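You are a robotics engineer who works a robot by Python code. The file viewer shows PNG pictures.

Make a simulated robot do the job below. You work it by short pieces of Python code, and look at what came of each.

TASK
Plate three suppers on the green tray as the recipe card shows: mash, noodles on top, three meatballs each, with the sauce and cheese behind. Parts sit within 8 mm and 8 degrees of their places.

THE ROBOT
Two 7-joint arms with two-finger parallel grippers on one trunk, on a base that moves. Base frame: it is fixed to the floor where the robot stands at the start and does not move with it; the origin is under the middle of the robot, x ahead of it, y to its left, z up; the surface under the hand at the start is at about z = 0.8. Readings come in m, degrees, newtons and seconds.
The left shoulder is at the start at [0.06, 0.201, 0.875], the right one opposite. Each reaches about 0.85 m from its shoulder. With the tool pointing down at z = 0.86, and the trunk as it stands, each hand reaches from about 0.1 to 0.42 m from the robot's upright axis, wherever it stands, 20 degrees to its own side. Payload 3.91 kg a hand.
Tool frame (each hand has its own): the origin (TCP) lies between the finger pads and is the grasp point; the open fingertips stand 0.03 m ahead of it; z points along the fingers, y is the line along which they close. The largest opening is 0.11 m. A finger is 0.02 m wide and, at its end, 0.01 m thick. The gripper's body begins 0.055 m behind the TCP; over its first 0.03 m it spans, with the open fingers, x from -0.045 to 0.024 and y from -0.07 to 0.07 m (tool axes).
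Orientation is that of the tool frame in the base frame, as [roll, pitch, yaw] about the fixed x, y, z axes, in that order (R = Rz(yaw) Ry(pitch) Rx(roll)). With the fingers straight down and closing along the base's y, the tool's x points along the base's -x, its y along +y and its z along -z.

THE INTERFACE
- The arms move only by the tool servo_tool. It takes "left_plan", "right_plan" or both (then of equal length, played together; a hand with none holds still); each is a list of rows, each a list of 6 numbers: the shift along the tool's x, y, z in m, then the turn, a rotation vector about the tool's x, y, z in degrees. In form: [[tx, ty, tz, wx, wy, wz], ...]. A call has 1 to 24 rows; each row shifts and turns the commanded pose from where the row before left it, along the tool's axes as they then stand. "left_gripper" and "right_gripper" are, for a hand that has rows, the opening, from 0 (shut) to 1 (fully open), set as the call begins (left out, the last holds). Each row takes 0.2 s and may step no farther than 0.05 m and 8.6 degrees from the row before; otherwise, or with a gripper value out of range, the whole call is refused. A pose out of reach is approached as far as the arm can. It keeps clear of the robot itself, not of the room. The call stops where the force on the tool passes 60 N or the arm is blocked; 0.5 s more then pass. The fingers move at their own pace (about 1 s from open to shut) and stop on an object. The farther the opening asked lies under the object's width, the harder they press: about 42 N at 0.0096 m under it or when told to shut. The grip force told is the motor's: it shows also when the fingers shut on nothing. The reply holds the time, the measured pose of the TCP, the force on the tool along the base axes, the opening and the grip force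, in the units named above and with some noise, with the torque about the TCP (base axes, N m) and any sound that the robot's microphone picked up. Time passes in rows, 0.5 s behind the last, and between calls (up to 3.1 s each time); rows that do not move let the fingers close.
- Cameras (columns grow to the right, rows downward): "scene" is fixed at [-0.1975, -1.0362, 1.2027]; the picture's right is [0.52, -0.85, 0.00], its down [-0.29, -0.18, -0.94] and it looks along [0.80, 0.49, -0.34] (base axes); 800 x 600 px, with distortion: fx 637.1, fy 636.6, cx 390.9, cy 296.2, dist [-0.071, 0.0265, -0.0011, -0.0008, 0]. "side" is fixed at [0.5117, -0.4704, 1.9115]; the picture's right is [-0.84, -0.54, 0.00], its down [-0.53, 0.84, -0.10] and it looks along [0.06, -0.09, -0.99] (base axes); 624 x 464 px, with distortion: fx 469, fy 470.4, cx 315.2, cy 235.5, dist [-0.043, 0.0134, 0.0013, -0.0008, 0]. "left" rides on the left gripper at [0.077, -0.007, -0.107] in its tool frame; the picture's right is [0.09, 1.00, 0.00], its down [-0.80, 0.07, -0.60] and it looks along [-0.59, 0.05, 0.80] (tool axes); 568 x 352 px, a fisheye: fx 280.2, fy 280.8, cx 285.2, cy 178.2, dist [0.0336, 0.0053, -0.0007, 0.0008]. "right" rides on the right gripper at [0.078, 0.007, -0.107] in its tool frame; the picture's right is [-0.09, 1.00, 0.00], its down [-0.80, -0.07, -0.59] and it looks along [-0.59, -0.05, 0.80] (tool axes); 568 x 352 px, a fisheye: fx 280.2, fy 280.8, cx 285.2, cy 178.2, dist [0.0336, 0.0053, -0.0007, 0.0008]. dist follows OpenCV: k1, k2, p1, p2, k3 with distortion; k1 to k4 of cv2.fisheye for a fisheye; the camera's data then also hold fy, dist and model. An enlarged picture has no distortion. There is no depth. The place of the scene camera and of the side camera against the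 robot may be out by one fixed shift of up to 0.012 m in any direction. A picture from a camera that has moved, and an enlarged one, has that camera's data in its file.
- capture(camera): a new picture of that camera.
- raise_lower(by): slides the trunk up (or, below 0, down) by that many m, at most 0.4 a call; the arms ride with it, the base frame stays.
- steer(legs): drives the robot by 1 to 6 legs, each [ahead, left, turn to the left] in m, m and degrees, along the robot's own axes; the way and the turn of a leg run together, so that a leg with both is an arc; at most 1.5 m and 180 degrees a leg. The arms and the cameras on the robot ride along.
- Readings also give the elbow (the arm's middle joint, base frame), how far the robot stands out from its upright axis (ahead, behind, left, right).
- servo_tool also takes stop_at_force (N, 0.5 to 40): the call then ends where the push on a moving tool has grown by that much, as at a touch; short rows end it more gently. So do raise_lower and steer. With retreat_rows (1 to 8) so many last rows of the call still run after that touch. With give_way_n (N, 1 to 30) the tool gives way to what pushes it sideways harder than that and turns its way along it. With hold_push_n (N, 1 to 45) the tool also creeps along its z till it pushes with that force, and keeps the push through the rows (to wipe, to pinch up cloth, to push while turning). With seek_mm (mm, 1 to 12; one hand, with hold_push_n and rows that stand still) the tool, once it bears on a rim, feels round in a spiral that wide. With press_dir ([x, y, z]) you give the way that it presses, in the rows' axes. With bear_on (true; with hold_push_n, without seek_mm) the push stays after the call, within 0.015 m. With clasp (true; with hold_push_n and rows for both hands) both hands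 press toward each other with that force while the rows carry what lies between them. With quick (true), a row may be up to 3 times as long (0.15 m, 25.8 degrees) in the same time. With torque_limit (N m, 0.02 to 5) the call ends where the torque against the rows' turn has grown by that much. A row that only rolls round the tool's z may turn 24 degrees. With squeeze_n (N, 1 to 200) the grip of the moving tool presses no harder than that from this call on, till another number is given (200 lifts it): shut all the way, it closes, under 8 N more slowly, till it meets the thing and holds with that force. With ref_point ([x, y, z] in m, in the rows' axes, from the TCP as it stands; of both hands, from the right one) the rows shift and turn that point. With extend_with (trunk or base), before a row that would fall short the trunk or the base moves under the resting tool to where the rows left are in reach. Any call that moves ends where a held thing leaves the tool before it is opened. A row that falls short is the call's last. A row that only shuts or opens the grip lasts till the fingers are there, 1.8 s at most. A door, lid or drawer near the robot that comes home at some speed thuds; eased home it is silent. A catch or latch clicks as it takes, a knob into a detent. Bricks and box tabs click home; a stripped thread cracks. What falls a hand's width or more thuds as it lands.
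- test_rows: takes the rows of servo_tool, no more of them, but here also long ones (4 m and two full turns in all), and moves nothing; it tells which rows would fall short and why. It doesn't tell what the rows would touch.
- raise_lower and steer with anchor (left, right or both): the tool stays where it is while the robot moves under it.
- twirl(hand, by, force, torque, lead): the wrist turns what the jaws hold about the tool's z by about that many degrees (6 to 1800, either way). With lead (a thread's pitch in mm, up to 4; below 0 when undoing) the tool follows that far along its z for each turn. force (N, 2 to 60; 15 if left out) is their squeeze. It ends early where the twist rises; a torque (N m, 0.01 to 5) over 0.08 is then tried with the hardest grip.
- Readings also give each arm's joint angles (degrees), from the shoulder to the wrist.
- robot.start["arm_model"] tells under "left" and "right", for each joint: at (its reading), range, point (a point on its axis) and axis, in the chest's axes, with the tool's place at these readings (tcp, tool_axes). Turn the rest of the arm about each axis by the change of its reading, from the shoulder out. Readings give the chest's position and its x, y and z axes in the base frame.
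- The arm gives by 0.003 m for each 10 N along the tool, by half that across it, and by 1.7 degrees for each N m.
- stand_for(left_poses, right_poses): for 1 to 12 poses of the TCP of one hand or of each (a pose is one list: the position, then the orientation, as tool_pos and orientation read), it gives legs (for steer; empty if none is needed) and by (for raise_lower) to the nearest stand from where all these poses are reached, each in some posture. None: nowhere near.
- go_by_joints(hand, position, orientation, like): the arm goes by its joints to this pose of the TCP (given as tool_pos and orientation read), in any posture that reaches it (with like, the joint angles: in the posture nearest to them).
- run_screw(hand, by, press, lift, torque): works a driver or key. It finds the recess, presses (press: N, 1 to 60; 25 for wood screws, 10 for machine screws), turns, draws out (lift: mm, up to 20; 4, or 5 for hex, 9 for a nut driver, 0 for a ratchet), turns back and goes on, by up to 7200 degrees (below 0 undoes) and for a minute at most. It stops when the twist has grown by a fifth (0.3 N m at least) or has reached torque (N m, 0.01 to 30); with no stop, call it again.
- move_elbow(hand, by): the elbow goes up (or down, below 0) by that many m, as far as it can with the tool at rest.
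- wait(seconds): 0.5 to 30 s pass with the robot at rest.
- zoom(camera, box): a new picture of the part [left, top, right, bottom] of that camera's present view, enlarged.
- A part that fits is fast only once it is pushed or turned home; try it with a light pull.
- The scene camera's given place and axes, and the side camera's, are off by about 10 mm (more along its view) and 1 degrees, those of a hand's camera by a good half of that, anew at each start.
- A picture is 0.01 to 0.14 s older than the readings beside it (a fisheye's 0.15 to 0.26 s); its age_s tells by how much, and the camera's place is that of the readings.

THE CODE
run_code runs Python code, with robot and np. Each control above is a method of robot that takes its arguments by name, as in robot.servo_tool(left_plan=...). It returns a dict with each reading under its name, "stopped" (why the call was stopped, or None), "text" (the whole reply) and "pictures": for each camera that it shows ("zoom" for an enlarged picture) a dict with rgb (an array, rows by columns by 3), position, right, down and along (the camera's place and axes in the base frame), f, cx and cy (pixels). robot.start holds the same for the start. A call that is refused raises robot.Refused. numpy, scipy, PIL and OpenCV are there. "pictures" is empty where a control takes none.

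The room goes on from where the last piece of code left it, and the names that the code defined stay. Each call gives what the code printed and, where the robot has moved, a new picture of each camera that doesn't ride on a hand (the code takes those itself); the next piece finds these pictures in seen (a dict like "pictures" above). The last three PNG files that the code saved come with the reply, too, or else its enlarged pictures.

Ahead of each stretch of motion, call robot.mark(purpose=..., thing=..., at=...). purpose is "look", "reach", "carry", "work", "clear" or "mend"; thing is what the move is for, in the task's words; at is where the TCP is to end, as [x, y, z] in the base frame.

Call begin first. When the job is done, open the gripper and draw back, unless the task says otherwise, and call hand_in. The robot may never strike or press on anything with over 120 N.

Request:
begin()

```text
The code runs in /workdir/runs/start0.
clock: 0.0
left_tool_pos: [0.4422, -0.0577, 1.0835]
left_orientation: [179.9, -0.1, 180.0]
left_ft_force: [-0.5, 0.5, 0.5]
left_torque: [-0.02, -0.01, -0.02]
left_width: 0.11
left_finger_force: 0.1
left_joint angles: [-46.8, 43.8, -4.8, 35.6, -12.3, 114.1, 39.3]
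left_elbow: [0.2189, 0.1253, 1.1614]
right_tool_pos: [0.3113, -0.4097, 1.1219]
right_orientation: [179.9, -0.1, 180.0]
right_ft_force: [1.1, 0.2, -0.1]
right_torque: [-0.03, 0.0, 0.02]
right_width: 0.1102
right_finger_force: 0.0
right_joint angles: [32.0, -3.0, 20.9, 62.1, -20.6, 115.2, -20.8]
right_elbow: [0.0433, -0.3103, 1.1921]
trunk travel left (down, up): [-0.319, 0.271]
robot x, y, heading: [-0.0016, -0.0016, -0.3]
stands out: [0.495, 0.287, 0.298, 0.48]
chest position: [0.002, -0.0007, 0.8736]
chest axes: [[1.0, 0.0, -0.0014], [0.0, 1.0, 0.0011], [0.0014, -0.0011, 1.0]]
at 0 s; pictures: scene, side
```

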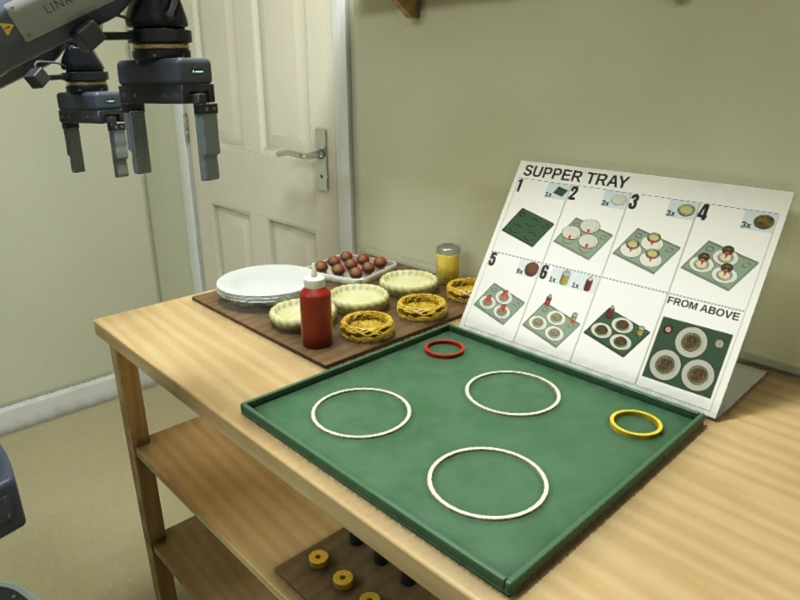

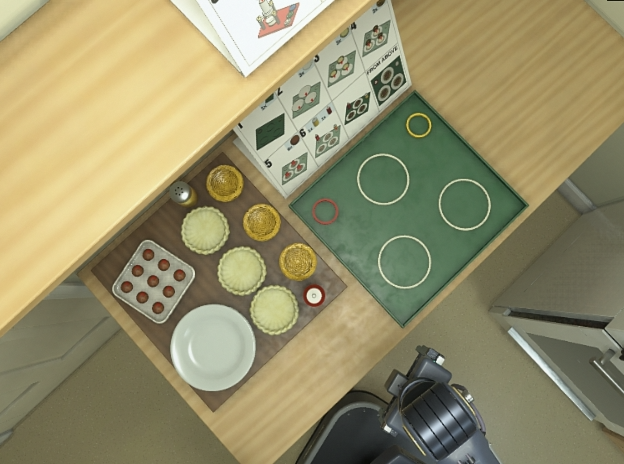

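```python
import numpy as np, cv2
from PIL import Image
print(robot.start.keys())
for k,v in robot.start['pictures'].items():
    print(k,{kk:(vv if kk!='rgb' else vv.shape) for kk,vv in v.items()})
z=robot.zoom(camera='scene',box=[450,150,800,420])
print(z['text'])
Image.fromarray(z['pictures']['zoom']['rgb']).save('a.png')
z=robot.zoom(camera='scene',box=[620,280,760,410])
Image.fromarray(z['pictures']['zoom']['rgb']).save('b.png')
z=robot.zoom(camera='scene',box=[190,220,490,380])
Image.fromarray(z['pictures']['zoom']['rgb']).save('c.png')
print(z['pictures']['zoom']['rgb'].shape)
```

```text
dict_keys(['stopped', 'text', 'clock', 'left_tool_pos', 'left_orientation', 'left_ft_force', 'left_torque', 'left_width', 'left_finger_force', 'left_joint angles', 'left_elbow', 'right_tool_pos', 'right_orientation', 'right_ft_force', 'right_torque', 'right_width', 'right_finger_force', 'right_joint angles', 'right_elbow', 'trunk travel left (down, up)', 'robot x, y, heading', 'stands out', 'chest position', 'chest axes', 'pictures', 'arm_model'])
scene {'position': array([-0.1975, -1.0362,  1.2027]), 'right': array([ 0.5241, -0.8517,  0.    ]), 'down': array([-0.2858, -0.1759, -0.942 ]), 'along': array([ 0.8023,  0.4937, -0.3356]), 'f': 637.1, 'cx': 390.9, 'cy': 296.2, 'fy': 636.6, 'dist': array([-0.071 ,  0.0265, -0.0011, -0.0008,  0.    ]), 'model': 'radial', 'age_s': 0.111, 'rgb': (600, 800, 3)}
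right {'position': array([ 0.2334, -0.4021,  1.2297]), 'right': array([ 8.570e-02,  9.963e-01, -8.000e-04]), 'down': array([ 0.8011, -0.0684,  0.5946]), 'along': array([ 0.5923, -0.0516, -0.8041]), 'f': 280.2, 'cx': 285.2, 'cy': 178.2, 'fy': 280.8, 'dist': array([ 0.0336,  0.0053, -0.0007,  0.0008]), 'model': 'fisheye', 'age_s': 0.241, 'rgb': (352, 568, 3)}
left {'position': array([ 0.3641, -0.0642,  1.1914]), 'right': array([-8.820e-02,  9.961e-01,  8.000e-04]), 'down': array([0.8015, 0.0705, 0.5938]), 'along': array([ 0.5914,  0.0529, -0.8046]), 'f': 280.2, 'cx': 285.2, 'cy': 178.2, 'fy': 280.8, 'dist': array([ 0.0336,  0.0053, -0.0007,  0.0008]), 'model': 'fisheye', 'age_s': 0.181, 'rgb': (352, 568, 3)}
side {'position': array([ 0.5117, -0.4704,  1.9115]), 'right': array([-0.8433, -0.5374,  0.    ]), 'down': array([-0.5345,  0.8388, -0.1032]), 'along': array([ 0.0555, -0.087 , -0.9947]), 'f': 469.0, 'cx': 315.2, 'cy': 235.5, 'fy': 470.4, 'dist': array([-0.043 ,  0.0134,  0.0013, -0.0008,  0.    ]), 'model': 'radial', 'age_s': 0.097, 'rgb': (464, 624, 3)}
2.16 times; it has an f, cx and cy of its own
(602, 800, 3)
at 0 s; pictures: a.png, b.png, c.png
```

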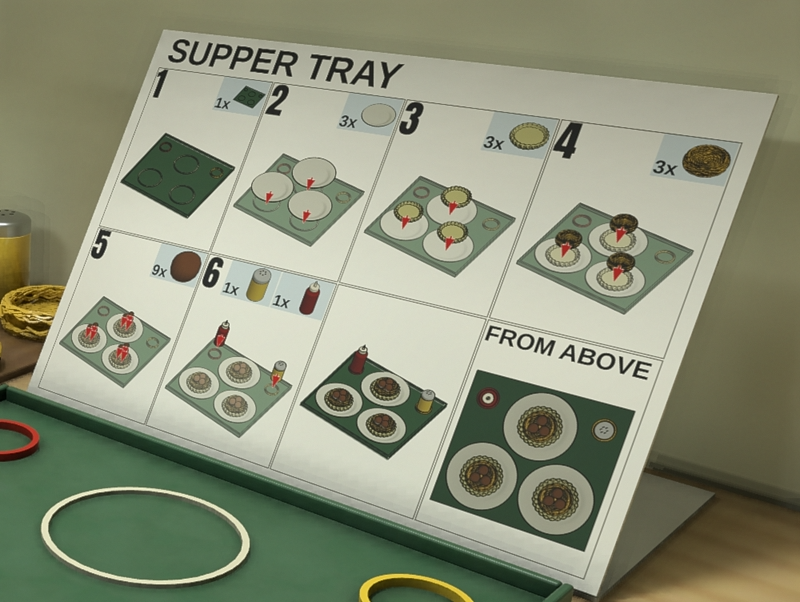

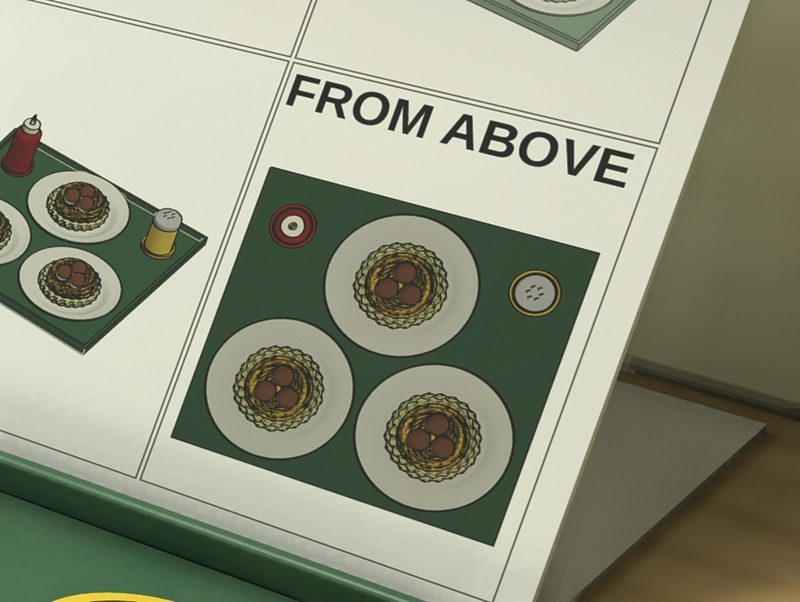

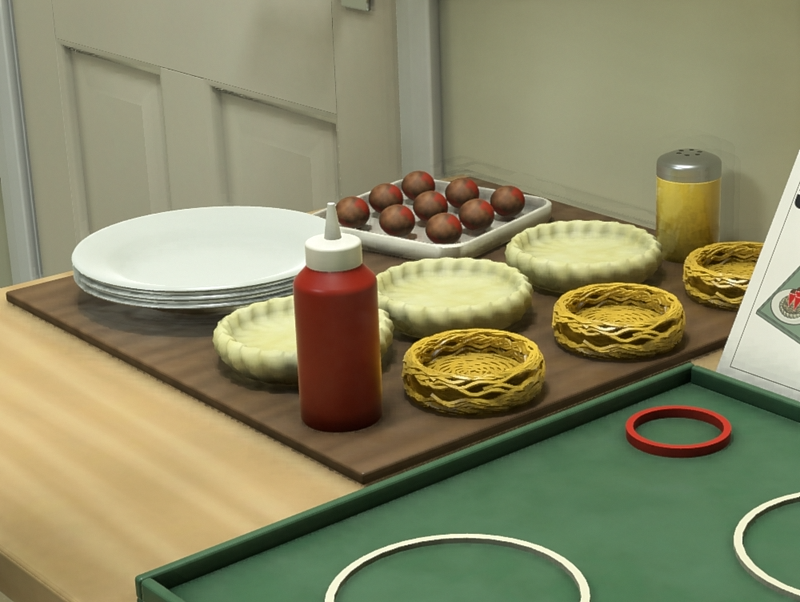

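```python
Z={}
def zm(cam,box,name):
    z=robot.zoom(camera=cam,box=box)
    p=z['pictures']['zoom']; Z[name]=p
    Image.fromarray(p['rgb']).save(name+'.png')
    print(name,z['text'],{k:v for k,v in p.items() if k!='rgb'},p['rgb'].shape)
    return p
zm('side',[80,140,360,420],'s1')
zm('side',[280,80,540,340],'s2')
zm('scene',[205,240,345,345],'c1')
```

```text
s1 1.62 times; it has an f, cx and cy of its own {'position': array([ 0.5117, -0.4704,  1.9115]), 'right': array([-0.8433, -0.5374,  0.    ]), 'down': array([-0.5345,  0.8388, -0.1032]), 'along': array([ 0.0555, -0.087 , -0.9947]), 'f': 760.3, 'cx': 468.5, 'cy': 156.4, 'age_s': 0.097} (458, 624, 3)
s2 1.74 times; it has an f, cx and cy of its own {'position': array([ 0.5117, -0.4704,  1.9115]), 'right': array([-0.8433, -0.5374,  0.    ]), 'down': array([-0.5345,  0.8388, -0.1032]), 'along': array([ 0.0555, -0.087 , -0.9947]), 'f': 818.0, 'cx': 143.6, 'cy': 274.8, 'age_s': 0.097} (458, 624, 3)
c1 5.67 times; it has an f, cx and cy of its own {'position': array([-0.1975, -1.0362,  1.2027]), 'right': array([ 0.5241, -0.8517,  0.    ]), 'down': array([-0.2858, -0.1759, -0.942 ]), 'along': array([ 0.8023,  0.4937, -0.3356]), 'f': 3611.4, 'cx': 1059.9, 'cy': 321.4, 'age_s': 0.111} (602, 800, 3)
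at 0 s; pictures: s1.png, s2.png, c1.png
```

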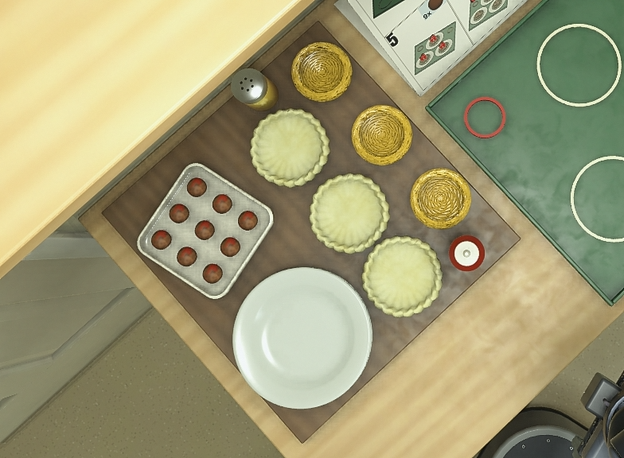

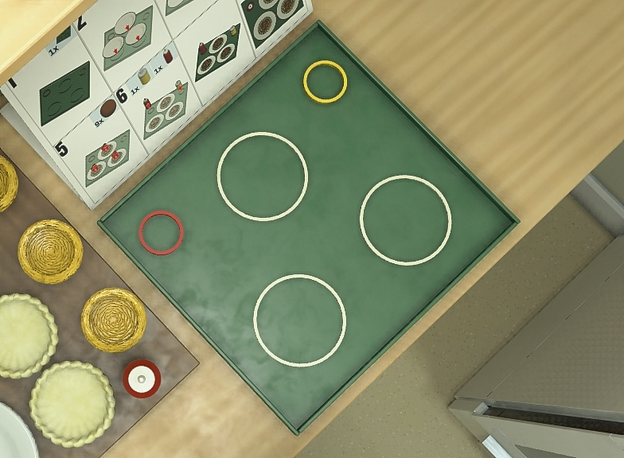

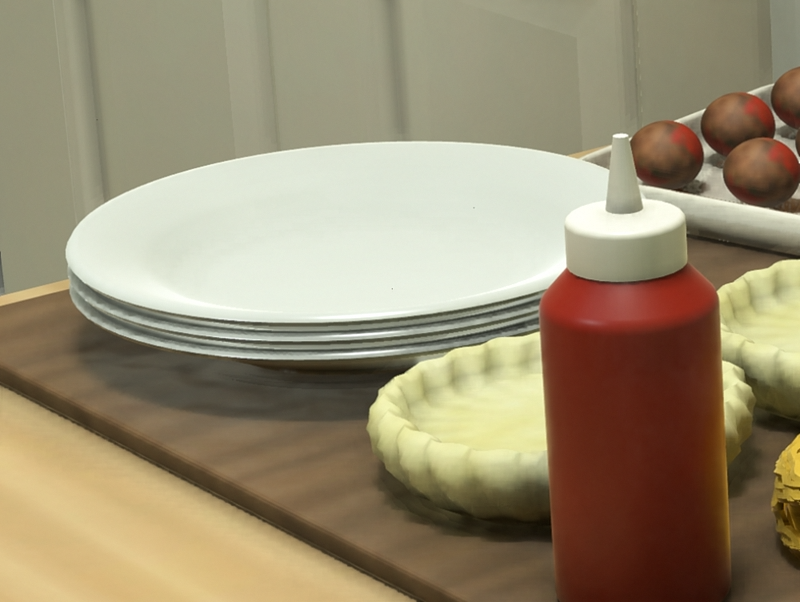

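```python
for c in ['left','right']:
    r=robot.capture(camera=c)
    p=r['pictures'][c]; Z[c+'0']=p
    Image.fromarray(p['rgb']).resize((1136,704),Image.LANCZOS).save(c+'0.png')
print(robot.start['arm_model'])
print(robot.start['text'])
```

```text
{'left': {'at': [-46.84, 43.83, -4.78, 35.56, -12.32, 114.08, 39.26], 'range': [[-129.0, 129.0], [-84.0, 118.0], [-147.0, 147.0], [2.0, 152.0], [-164.0, 164.0], [-115.0, 115.0], [-172.0, 172.0]], 'point': [[0.059, 0.147, -0.151], [0.0588, 0.2024, 0.0001], [0.1067, 0.1794, 0.0865], [0.2185, 0.1259, 0.288], [0.289, 0.0683, 0.3289], [0.4389, -0.0542, 0.4159], [0.439, -0.0543, 0.3459]], 'axis': [[-0.0013, 0.3439, 0.939], [0.7297, 0.6423, -0.2343], [-0.4726, 0.2262, -0.8518], [0.6861, 0.7011, -0.1944], [-0.7062, 0.5773, -0.4099], [0.6329, 0.7743, 0.0002], [-0.0018, 0.0012, 1.0]], 'slides': [False, False, False, False, False, False, False], 'tcp': [0.4392, -0.0544, 0.2109], 'tool_axes': [[-1.0, 0.0, -0.0018], [0.0, 1.0, -0.0012], [0.0018, -0.0012, -1.0]]}, 'right': {'at': [31.99, -2.98, 20.92, 62.07, -20.63, 115.16, -20.82], 'range': [[-129.0, 129.0], [-84.0, 118.0], [-147.0, 147.0], [2.0, 152.0], [-164.0, 164.0], [-115.0, 115.0], [-172.0, 172.0]], 'point': [[0.059, -0.1454, -0.1507], [0.0588, -0.2004, 0.0005], [0.0542, -0.2324, 0.0966], [0.0434, -0.3071, 0.3209], [0.1278, -0.3391, 0.3636], [0.3071, -0.4073, 0.4544], [0.3072, -0.4074, 0.3844]], 'axis': [[0.0013, 0.3419, -0.9398], [0.5293, 0.7971, 0.2907], [-0.0454, -0.3155, 0.9479], [0.1919, 0.9284, 0.3182], [0.8449, -0.3212, 0.4278], [0.3555, 0.9347, -0.0002], [0.0026, -0.0012, -1.0]], 'slides': [False, False, False, False, False, False, False], 'tcp': [0.3076, -0.4076, 0.2494], 'tool_axes': [[-1.0, 0.0, -0.0026], [0.0, 1.0, -0.0012], [0.0026, -0.0012, -1.0]]}}
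clock: 0.0
left_tool_pos: [0.4422, -0.0577, 1.0835]
left_orientation: [179.9, -0.1, 180.0]
left_ft_force: [-0.5, 0.5, 0.5]
left_torque: [-0.02, -0.01, -0.02]
left_width: 0.11
left_finger_force: 0.1
left_joint angles: [-46.8, 43.8, -4.8, 35.6, -12.3, 114.1, 39.3]
left_elbow: [0.2189, 0.1253, 1.1614]
right_tool_pos: [0.3113, -0.4097, 1.1219]
right_orientation: [179.9, -0.1, 180.0]
right_ft_force: [1.1, 0.2, -0.1]
right_torque: [-0.03, 0.0, 0.02]
right_width: 0.1102
right_finger_force: 0.0
right_joint angles: [32.0, -3.0, 20.9, 62.1, -20.6, 115.2, -20.8]
right_elbow: [0.0433, -0.3103, 1.1921]
trunk travel left (down, up): [-0.319, 0.271]
robot x, y, heading: [-0.0016, -0.0016, -0.3]
stands out: [0.495, 0.287, 0.298, 0.48]
chest position: [0.002, -0.0007, 0.8736]
chest axes: [[1.0, 0.0, -0.0014], [0.0, 1.0, 0.0011], [0.0014, -0.0011, 1.0]]
at 0 s; pictures: left0.png, right0.png
```

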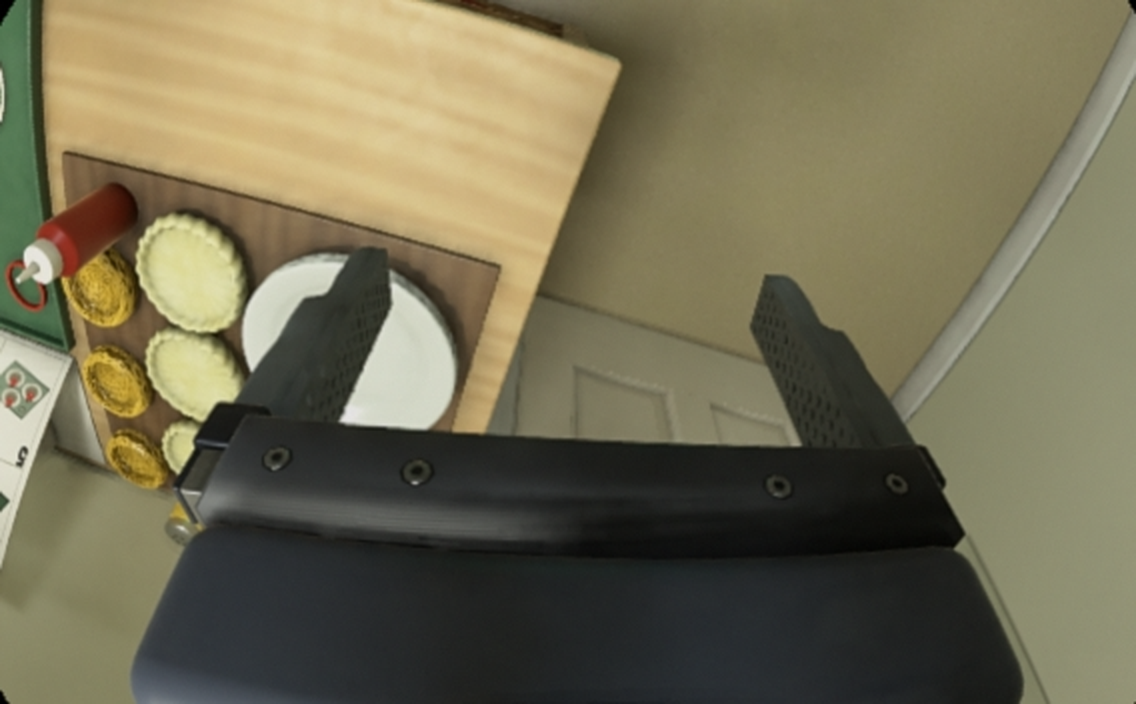

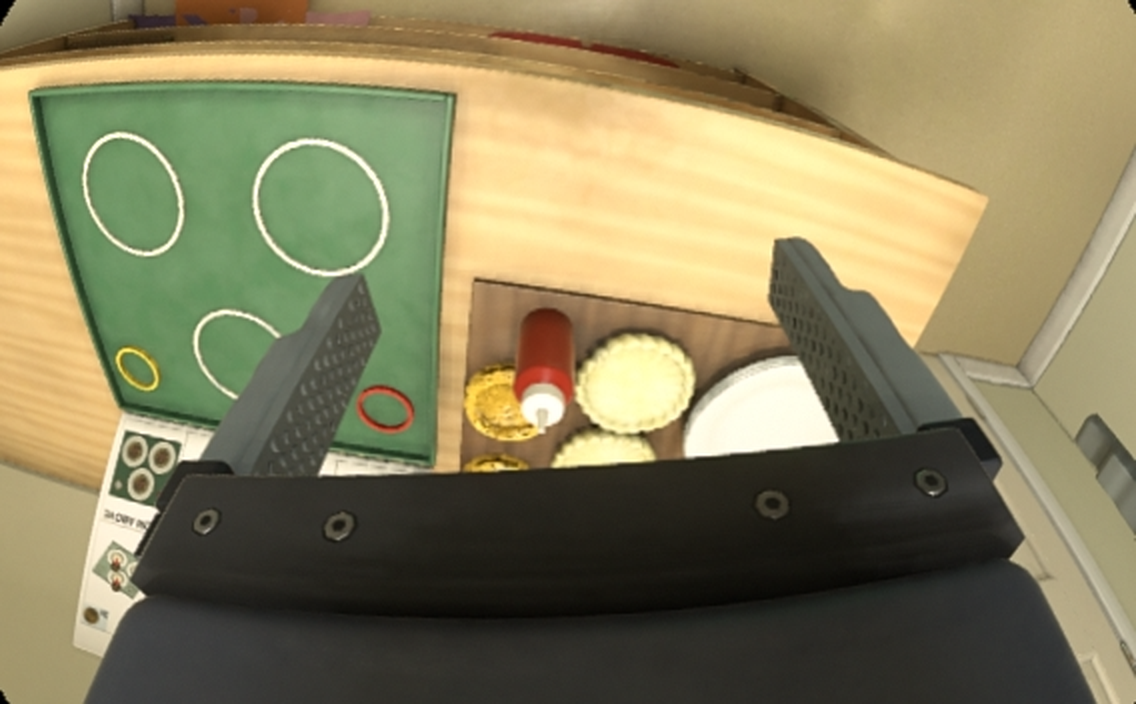

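```python
from scipy.spatial.transform import Rotation as Rot
from scipy.optimize import least_squares
def camR(p): 
    R=np.array([p['right'],p['down'],p['along']],float)
    U,_,Vt=np.linalg.svd(R); return U@Vt
def normpts(p,uv):
    uv=np.atleast_2d(np.array(uv,float))
    fx=p['f']; fy=p.get('fy',fx)
    K=np.array([[fx,0,p['cx']],[0,fy,p['cy']],[0,0,1.]])
    m=p.get('model',None)
    if m=='fisheye':
        n=cv2.fisheye.undistortPoints(uv.reshape(-1,1,2),K,np.array(p['dist'],float)).reshape(-1,2)
    elif m=='radial':
        n=cv2.undistortPoints(uv.reshape(-1,1,2),K,np.array(p['dist'],float)).reshape(-1,2)
    else:
        n=(uv-[p['cx'],p['cy']])/[fx,fy]
    return n
def rays(p,uv):
    n=normpts(p,uv); d=np.c_[n,np.ones(len(n))]@camR(p)
    return d/np.linalg.norm(d,axis=1)[:,None]
def onz(p,uv,z):
    d=rays(p,uv); o=np.array(p['position'],float)
    t=(z-o[2])/d[:,2]; return o+d*t[:,None]
def proj(p,X):
    X=np.atleast_2d(np.array(X,float)); c=(X-p['position'])@camR(p).T
    fx=p['f']; fy=p.get('fy',fx)
    K=np.array([[fx,0,p['cx']],[0,fy,p['cy']],[0,0,1.]])
    m=p.get('model',None)
    if m=='fisheye':
        r=np.hypot(c[:,0],c[:,1]); th=np.arctan2(r,c[:,2]); k=p['dist']
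        td=th*(1+k[0]*th**2+k[1]*th**4+k[2]*th**6+k[3]*th**8)
        return np.c_[fx*td*c[:,0]/r+p['cx'],fy*td*c[:,1]/r+p['cy']]
    if m=='radial':
        return cv2.projectPoints(c,np.zeros(3),np.zeros(3),K,np.array(p['dist'],float))[0].reshape(-1,2)
    return np.c_[fx*c[:,0]/c[:,2]+p['cx'],fy*c[:,1]/c[:,2]+p['cy']]
def tri(obs):
    A=np.zeros((3,3));b=np.zeros(3)
    for p,uv in obs:
        d=rays(p,uv)[0]; M=np.eye(3)-np.outer(d,d); A+=M; b+=M@p['position']
    X=np.linalg.solve(A,b)
    return X,[np.round(np.linalg.norm((np.eye(3)-np.outer(rays(p,uv)[0],rays(p,uv)[0]))@(X-p['position']))*1000,1) for p,uv in obs]
SC=robot.start['pictures']['scene']; SD=robot.start['pictures']['side']
L0=Z['left0'];R0=Z['right0']
np.set_printoptions(precision=4,suppress=True,linewidth=160)
pts={'ringNL':[(SC,(361,412)),(SD,(404.5,262)),(R0,(160,103))],
'ringNR':[(SC,(488,481)),(SD,(464.5,204.5)),(R0,(66,96))],
'ringF':[(SC,(512.5,392)),(SD,(383,179))],
'red':[(SC,(444,348)),(SD,(325.5,211)),(R0,(193,204))],
'yel':[(SC,(636,422)),(SD,(419,125)),(R0,(68.5,184))],
'tip':[(SC,(313.5,263)),(SD,(314,295.5)),(R0,(271,215)),(L0,(9,140))],
'cheese':[(SC,(448,245)),(SD,(179.5,192)),(L0,(89,265))],
'plate':[(SC,(265,280)),(SD,(213,347))],
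'tablecorner':[(SC,(95,320)),(R0,(493,99)),(L0,(310,31.5))],
'boardNL':[(SC,(192,296)),(SD,(214,411)),(L0,(250,133))],
'boardNR':[(SC,(326,366)),(SD,(347,286)),(L0,(32,76.5)),(R0,(237,139))],
'trayNL':[(SC,(242,404)),(SD,(403,327)),(R0,(227.5,46.5))],
'trayNR':[(SC,(508,585)),(SD,(528,205)),(R0,(15,45.5))],
'trayFR':[(SC,(704,416)),(SD,(415,90))],
'trayFL':[(SC,(450,324)),(SD,(289,206))],
}
for k,o in pts.items(): print(k,*tri(o))
```

```text
ringNL [ 0.3698 -0.6324  0.8016] [np.float64(9.5), np.float64(9.4), np.float64(4.5)]
ringNR [ 0.3176 -0.8277  0.8041] [np.float64(7.6), np.float64(8.0), np.float64(3.7)]
ringF [ 0.5124 -0.7774  0.8041] [np.float64(7.8), np.float64(7.8)]
red [ 0.5927 -0.6334  0.8042] [np.float64(9.5), np.float64(9.1), np.float64(6.6)]
yel [ 0.5116 -0.9353  0.8089] [np.float64(6.8), np.float64(8.0), np.float64(5.7)]
tip [ 0.5148 -0.4513  0.9321] [np.float64(9.3), np.float64(13.4), np.float64(4.3), np.float64(6.6)]
cheese [ 0.8892 -0.4864  0.8745] [np.float64(11.5), np.float64(10.7), np.float64(3.8)]
plate [ 0.6373 -0.2343  0.8322] [np.float64(9.6), np.float64(9.6)]
tablecorner [ 0.4102 -0.0247  0.7861] [np.float64(11.6), np.float64(11.0), np.float64(1.9)]
boardNL [ 0.5654 -0.1052  0.7991] [np.float64(13.4), np.float64(13.9), np.float64(5.5)]
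boardNR [ 0.4599 -0.5103  0.7974] [np.float64(9.1), np.float64(14.0), np.float64(8.7), np.float64(3.0)]
trayNL [ 0.2959 -0.4994  0.8084] [np.float64(11.9), np.float64(9.5), np.float64(6.0)]
trayNR [ 0.1882 -0.9051  0.8136] [np.float64(4.0), np.float64(6.1), np.float64(3.6)]
trayFR [ 0.5604 -1.0065  0.8118] [np.float64(5.8), np.float64(5.8)]
trayFL [ 0.6695 -0.6028  0.8087] [np.float64(11.5), np.float64(11.5)]
at 0 s; pictures: none, as the robot has not moved
```

```python
p=zm('scene',[205,262,265,312],'c2')
p=zm('scene',[310,240,420,320],'c3')
p=zm('side',[160,295,265,400],'s3')
```

```text
c2 11.95 times; it has an f, cx and cy of its own {'position': array([-0.1975, -1.0362,  1.2027]), 'right': array([ 0.5241, -0.8517,  0.    ]), 'down': array([-0.2858, -0.1759, -0.942 ]), 'along': array([ 0.8023,  0.4937, -0.3356]), 'f': 7614.2, 'cx': 2270.9, 'cy': 410.5, 'age_s': 0.111} (602, 800, 3)
c3 7.26 times; it has an f, cx and cy of its own {'position': array([-0.1975, -1.0362,  1.2027]), 'right': array([ 0.5241, -0.8517,  0.    ]), 'down': array([-0.2858, -0.1759, -0.942 ]), 'along': array([ 0.8023,  0.4937, -0.3356]), 'f': 4628.2, 'cx': 588.4, 'cy': 418.3, 'age_s': 0.111} (602, 800, 3)
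s3 4.33 times; it has an f, cx and cy of its own {'position': array([ 0.5117, -0.4704,  1.9115]), 'right': array([-0.8433, -0.5374,  0.    ]), 'down': array([-0.5345,  0.8388, -0.1032]), 'along': array([ 0.0555, -0.087 , -0.9947]), 'f': 2030.3, 'cx': 758.9, 'cy': -256.9, 'age_s': 0.097} (458, 624, 3)
at 0 s; pictures: c2.png, c3.png, s3.png
```

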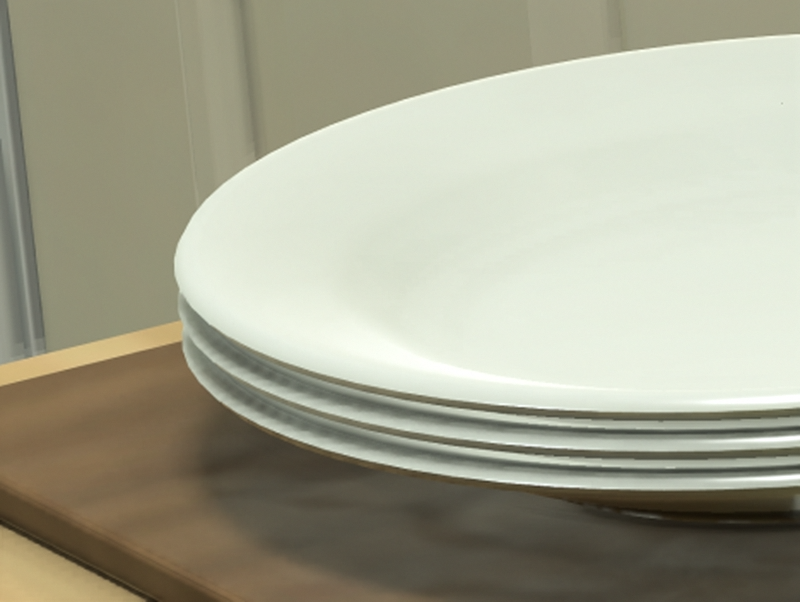

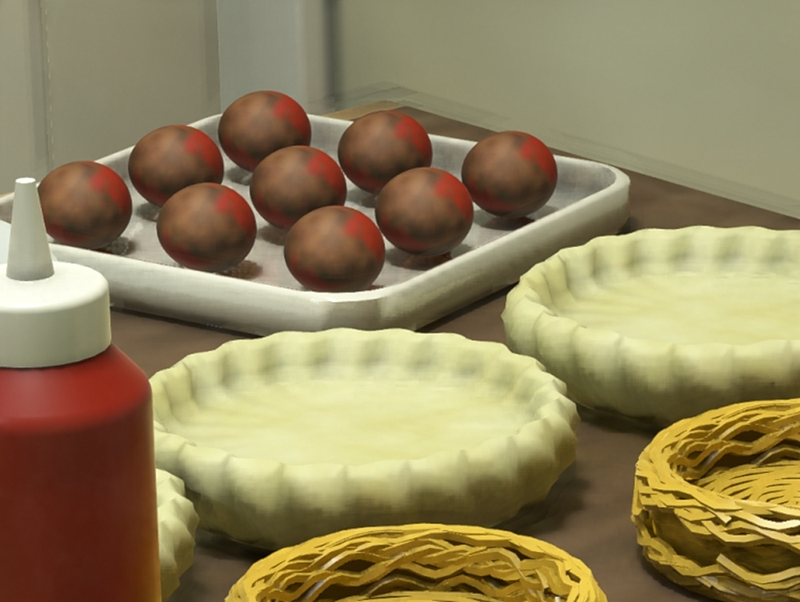

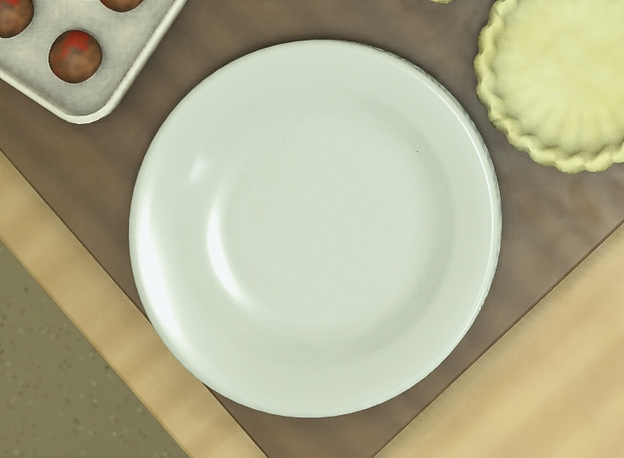

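```python
p=zm('scene',[40,60,240,210],'c4')
p=zm('right',[0,20,260,240],'r1')
p=zm('right',[200,60,520,240],'r2')
```

```text
c4 3.84 times; it has an f, cx and cy of its own {'position': array([-0.1975, -1.0362,  1.2027]), 'right': array([ 0.5241, -0.8517,  0.    ]), 'down': array([-0.2858, -0.1759, -0.942 ]), 'along': array([ 0.8023,  0.4937, -0.3356]), 'f': 2446.8, 'cx': 1381.8, 'cy': 932.1, 'age_s': 0.111} (602, 800, 3)
r1 1.22 times; it has an f, cx and cy of its own {'position': array([ 0.2334, -0.4021,  1.2297]), 'right': array([ 0.0857,  0.9963, -0.0008]), 'down': array([ 0.8011, -0.0684,  0.5946]), 'along': array([ 0.5923, -0.0516, -0.8041]), 'f': 341.6, 'cx': 598.9, 'cy': 393.1, 'age_s': 0.241} (568, 568, 3)
r2 1.37 times; it has an f, cx and cy of its own {'position': array([ 0.2334, -0.4021,  1.2297]), 'right': array([ 0.0857,  0.9963, -0.0008]), 'down': array([ 0.8011, -0.0684,  0.5946]), 'along': array([ 0.5923, -0.0516, -0.8041]), 'f': 384.2, 'cx': 127.0, 'cy': 339.6, 'age_s': 0.241} (568, 568, 3)
at 0 s; pictures: c4.png, r1.png, r2.png
```

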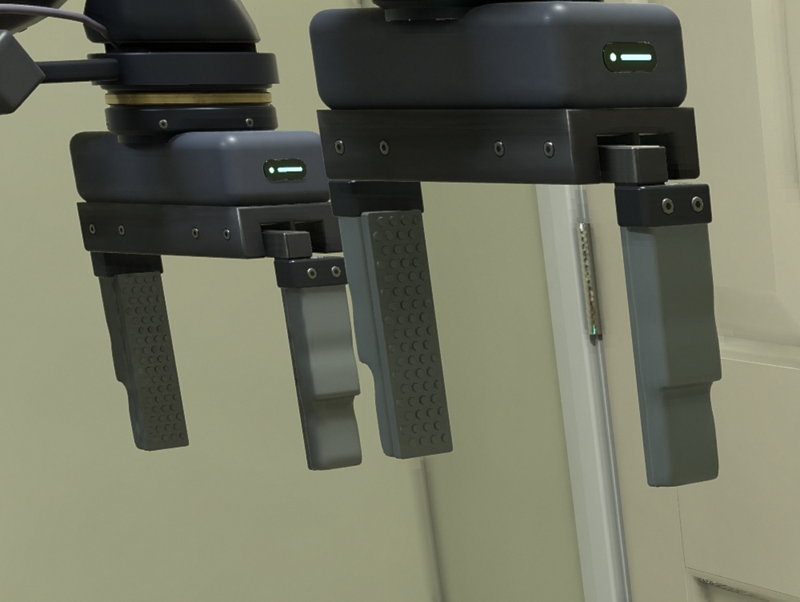

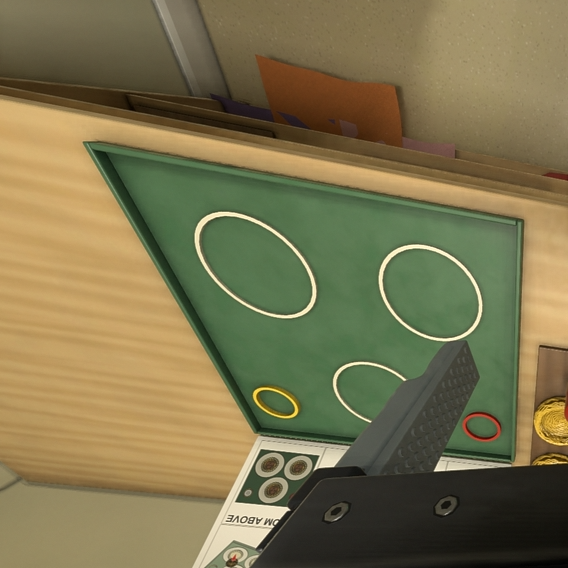

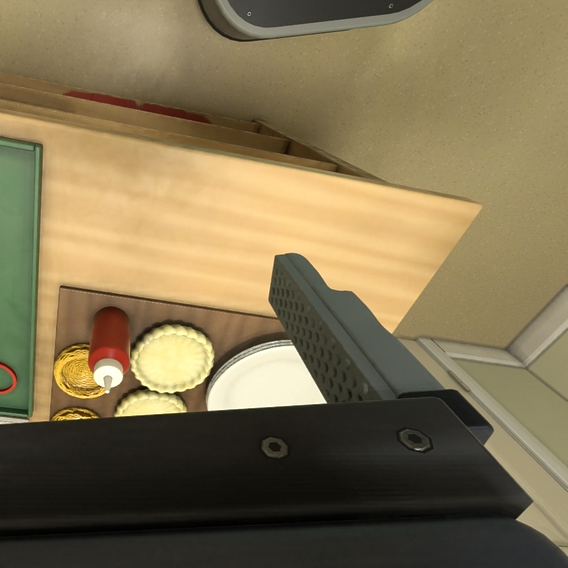

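```python
from PIL import ImageDraw
BASE={'scene':SC,'side':SD,'left':L0,'right':R0}
SIZE={'scene':(800,600),'side':(624,464),'left':(568,352),'right':(568,352)}
def zat(cam,uv,mag=6):
    W,H=SIZE[cam]; w=W/mag/2; h=H/mag/2
    if cam in('left','right'): w=h=30*6/mag
    u=min(max(uv[0],w),W-w); v=min(max(uv[1],h),H-h)
    z=robot.zoom(camera=cam,box=[int(u-w),int(v-h),int(u+w),int(v+h)])
    p=z['pictures']['zoom']; p['cam']=cam; return p
def crop(p,c,half=50,scale=2):
    x0=int(round(c[0]))-half; y0=int(round(c[1]))-half
    im=Image.fromarray(p['rgb']).crop((x0,y0,x0+2*half,y0+2*half)).resize((2*half*scale,2*half*scale),Image.BICUBIC)
    return im,(x0,y0,scale)
def montage(items,name,cols=5,half=50,scale=2):
    S=2*half*scale; rows=(len(items)+cols-1)//cols
    M=Image.new('RGB',(cols*S,rows*S)); info=[]
    for i,(lab,p,c) in enumerate(items):
        im,(x0,y0,s)=crop(p,c,half,scale)
        d=ImageDraw.Draw(im); d.text((3,3),f'{i} {lab}',fill=(255,0,255)); d.rectangle([0,0,S-1,S-1],outline=(0,0,0))
        cx=(c[0]-x0+0.5)*s-0.5; cy=(c[1]-y0+0.5)*s-0.5
        for a,b in[((-12,0),(-4,0)),((4,0),(12,0)),((0,-12),(0,-4)),((0,4),(0,12))]:
            d.line([cx+a[0],cy+a[1],cx+b[0],cy+b[1]],fill=(255,0,255))
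        M.paste(im,((i%cols)*S,(i//cols)*S)); info.append((lab,p,x0,y0,s,(i%cols)*S,(i//cols)*S))
    M.save(name); return info
def mpick(info,i,xy):
    lab,p,x0,y0,s,ox,oy=info[i]
    return p,np.array([(xy[0]-ox+0.5)/s-0.5+x0,(xy[1]-oy+0.5)/s-0.5+y0])
items=[]
names={id(SC):'scene',id(SD):'side',id(L0):'left',id(R0):'right'}
for k in ['tip','tablecorner','boardNL','boardNR','trayNL','trayNR','trayFR','trayFL']:
    for p0,uv in pts[k]:
        cam=names[id(p0)]; p=zat(cam,uv)
        c=proj(p,p0['position']+rays(p0,uv)[0])[0]
        items.append((k+' '+cam,p,c))
info1=montage(items,'m1.png',cols=6)
print([ (i[0],round(i[1]['f'])) for i in items])
```

```text
[('tip scene', 3786), ('tip side', 2759), ('tip right', 2119), ('tip left', 1060), ('tablecorner scene', 3672), ('tablecorner right', 1328), ('tablecorner left', 1980), ('boardNL scene', 3755), ('boardNL side', 2739), ('boardNL left', 2119), ('boardNR scene', 3804), ('boardNR side', 2796), ('boardNR left', 903), ('boardNR right', 2119), ('trayNL scene', 3759), ('trayNL side', 2774), ('trayNL right', 1996), ('trayNR scene', 3639), ('trayNR side', 2729), ('trayNR right', 791), ('trayFR scene', 3609), ('trayFR side', 2730), ('trayFL scene', 3814), ('trayFL side', 2796)]
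at 0 s; pictures: m1.png
```

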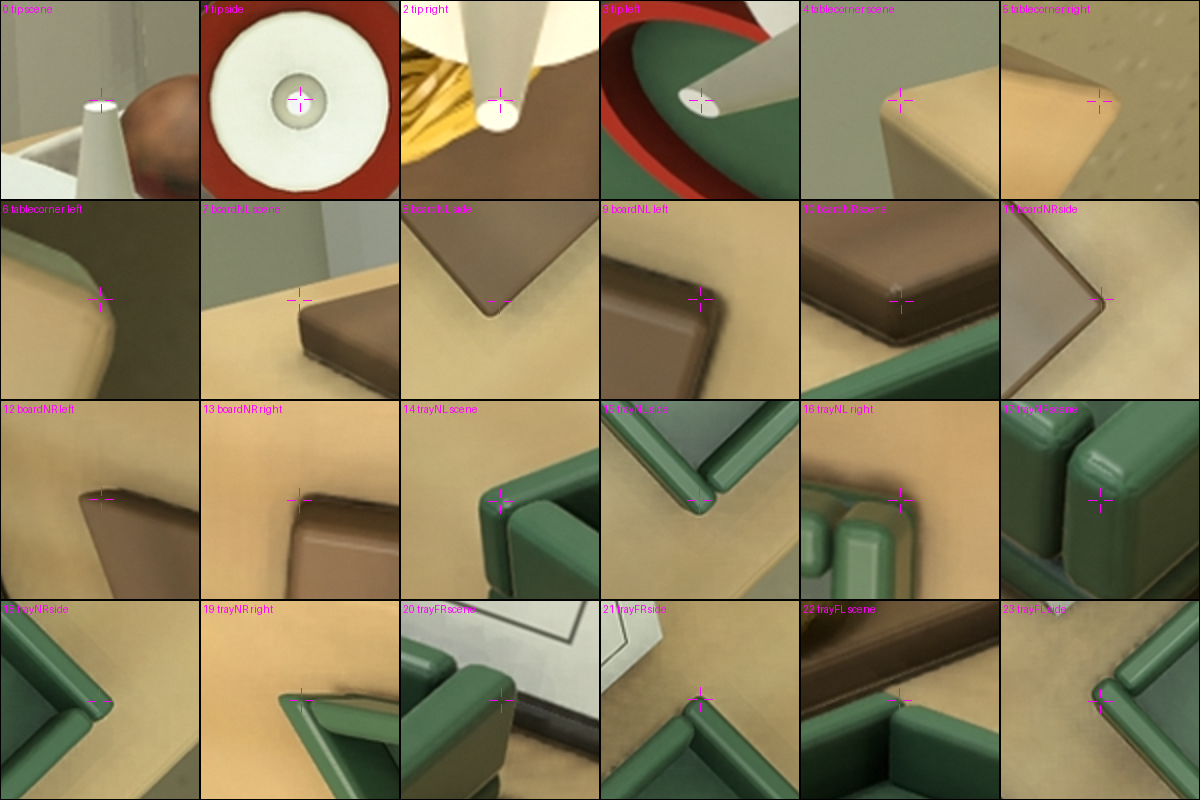

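```python
picks={0:(100,106),1:(298.5,103),2:(497,116),3:(699,103),7:(303,315),8:(490,313),9:(705,322),10:(896,290),11:(1100,304),12:(83,503),13:(303,528),14:(503,497),15:(699,498),16:(866,535),17:(1103,457),18:(97,703),19:(287,698),20:(490,672),21:(699,712),22:(886,695),23:(1109,694)}
OBS=[]
for i,xy in picks.items():
    p,uv=mpick(info1,i,xy); OBS.append((info1[i][0].split()[0],p,uv))
def toolR(o): return Rot.from_euler('xyz',o,degrees=True).as_matrix()
st=robot.start
print(st['left_tool_pos'],st['left_orientation'])
items=[];FT=[]
for h in['left','right']:
    P=np.array(st[h+'_tool_pos']);R=toolR(st[h+'_orientation'])
    for sy in(1,-1):
        X=P+R@[0,sy*0.055,0.03]
        for cam in['scene',h]:
            p=zat(cam,proj(BASE[cam],X)[0],6 if cam=='scene' else 4)
            items.append((f'{h}{sy} {cam}',p,proj(p,X)[0])); FT.append((h,sy,cam,P,R))
info2=montage(items,'m2.png',cols=4,half=150,scale=1)
```

```text
[0.4422, -0.0577, 1.0835] [179.9, -0.1, 180.0]
at 0 s; pictures: m2.png
```

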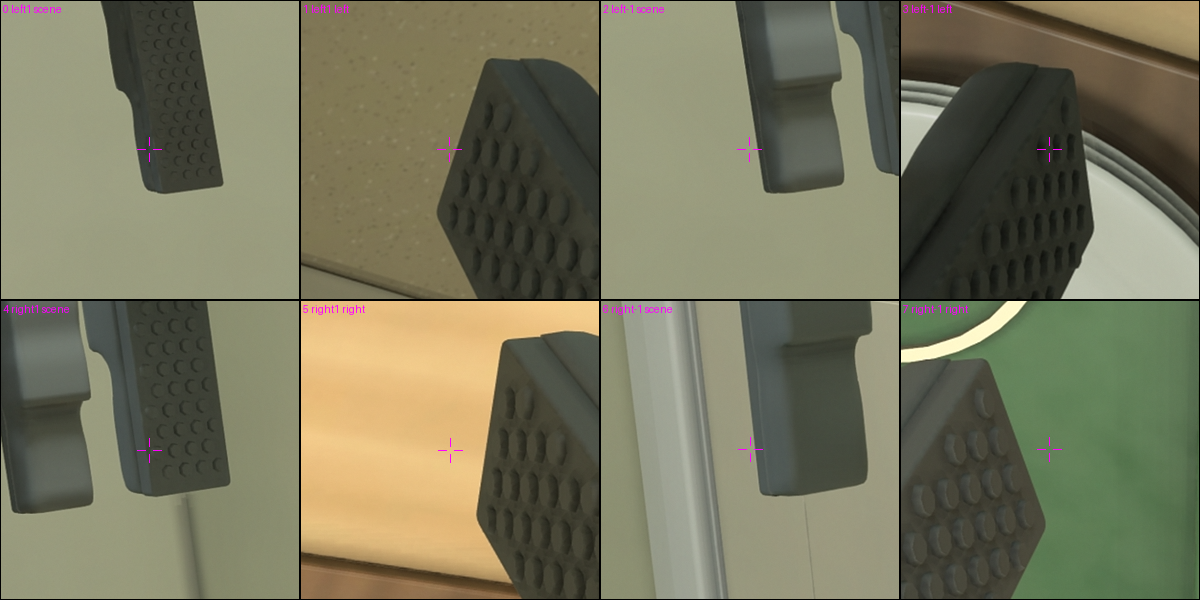

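```python
FOBS=[]
for i,sx,xy in[(1,1,(487,59)),(1,-1,(436,213)),(3,1,(1074,69)),(3,-1,(1095,229)),(5,1,(502,340)),(5,-1,(476,516)),(7,1,(987,359)),(7,-1,(1046,523)),(0,1,(162,194)),(0,-1,(224,185)),(4,1,(157,496)),(4,-1,(231,485)),(2,1,(765,191)),(6,1,(761,494))]:
    p,uv=mpick(info2,i,xy); h,sy,cam,P,R=FT[i]; FOBS.append((p,uv,P,R,sx,sy))
RC={'ringNL':(0.3698,-0.6324,0.803),'ringNR':(0.3176,-0.8277,0.803),'ringF':(0.5124,-0.7774,0.803)}
def zbox(cam,X,pad=8):
    uv=proj(BASE[cam] if cam in('scene','side') else CUR[cam],X); W,H=SIZE[cam]
    b=[max(0,int(uv[:,0].min()-pad)),max(0,int(uv[:,1].min()-pad)),min(W,int(uv[:,0].max()+pad)),min(H,int(uv[:,1].max()+pad))]
    p=robot.zoom(camera=cam,box=b)['pictures']['zoom']; p['cam']=cam; return p
CUR={'left':L0,'right':R0}
def circ(c,r,n=72):
    a=np.linspace(0,2*np.pi,n,endpoint=False); return np.c_[c[0]+r*np.cos(a),c[1]+r*np.sin(a),np.full(n,c[2])]
ROBS=[];ims=[]
for k,c in RC.items():
    for cam in['scene','side','right']:
        p=zbox(cam,circ(c,0.075),4)
        g=p['rgb'].astype(float); m=(g[...,0]>195)&(g[...,2]>150)&(g[...,1]>190)
        ys,xs=np.nonzero(m); Xw=onz(p,np.c_[xs,ys],0.803)
        keep=np.hypot(*(Xw[:,:2]-c[:2]).T)<0.095; xs,ys,Xw=xs[keep],ys[keep],Xw[keep]
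        f=least_squares(lambda q:np.hypot(*(Xw[:,:2]-q[:2]).T)-q[2],[c[0],c[1],0.06],loss='soft_l1',f_scale=0.002)
        ok=np.abs(f.fun)<0.004
        ang=np.arctan2(Xw[:,1]-f.x[1],Xw[:,0]-f.x[0]); b=((ang+np.pi)/(2*np.pi)*36).astype(int)
        uv=np.array([[xs[ok&(b==j)].mean(),ys[ok&(b==j)].mean()] for j in range(36) if (ok&(b==j)).sum()>10])
        print(k,cam,f.x,len(uv),np.percentile(f.fun[ok],[3,97]))
        ROBS.append((k,p,uv))
        im=p['rgb'].copy(); im[ys[ok],xs[ok]]=[255,0,255]; ims.append(cv2.resize(im,(400,300)))
Image.fromarray(np.vstack([np.hstack(ims[i*3:i*3+3]) for i in range(3)])).save('m3.png')
```

```text
ringNL scene [ 0.3765 -0.6396  0.0595] 36 [-0.0022  0.0021]
ringNL side [ 0.362  -0.6286  0.0605] 36 [-0.0019  0.0019]
ringNL right [ 0.3759 -0.6307  0.0615] 36 [-0.002  0.002]
ringNR scene [ 0.3265 -0.8313  0.06  ] 36 [-0.0021  0.0021]
ringNR side [ 0.3112 -0.8243  0.0605] 36 [-0.0019  0.0019]
ringNR right [ 0.3243 -0.8301  0.0616] 36 [-0.002   0.0019]
ringF scene [ 0.5227 -0.7814  0.0599] 36 [-0.0022  0.0022]
ringF side [ 0.5089 -0.7708  0.0604] 36 [-0.0019  0.0019]
ringF right [ 0.5245 -0.7754  0.0614] 22 [-0.002  0.002]
at 0 s; pictures: m3.png
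```

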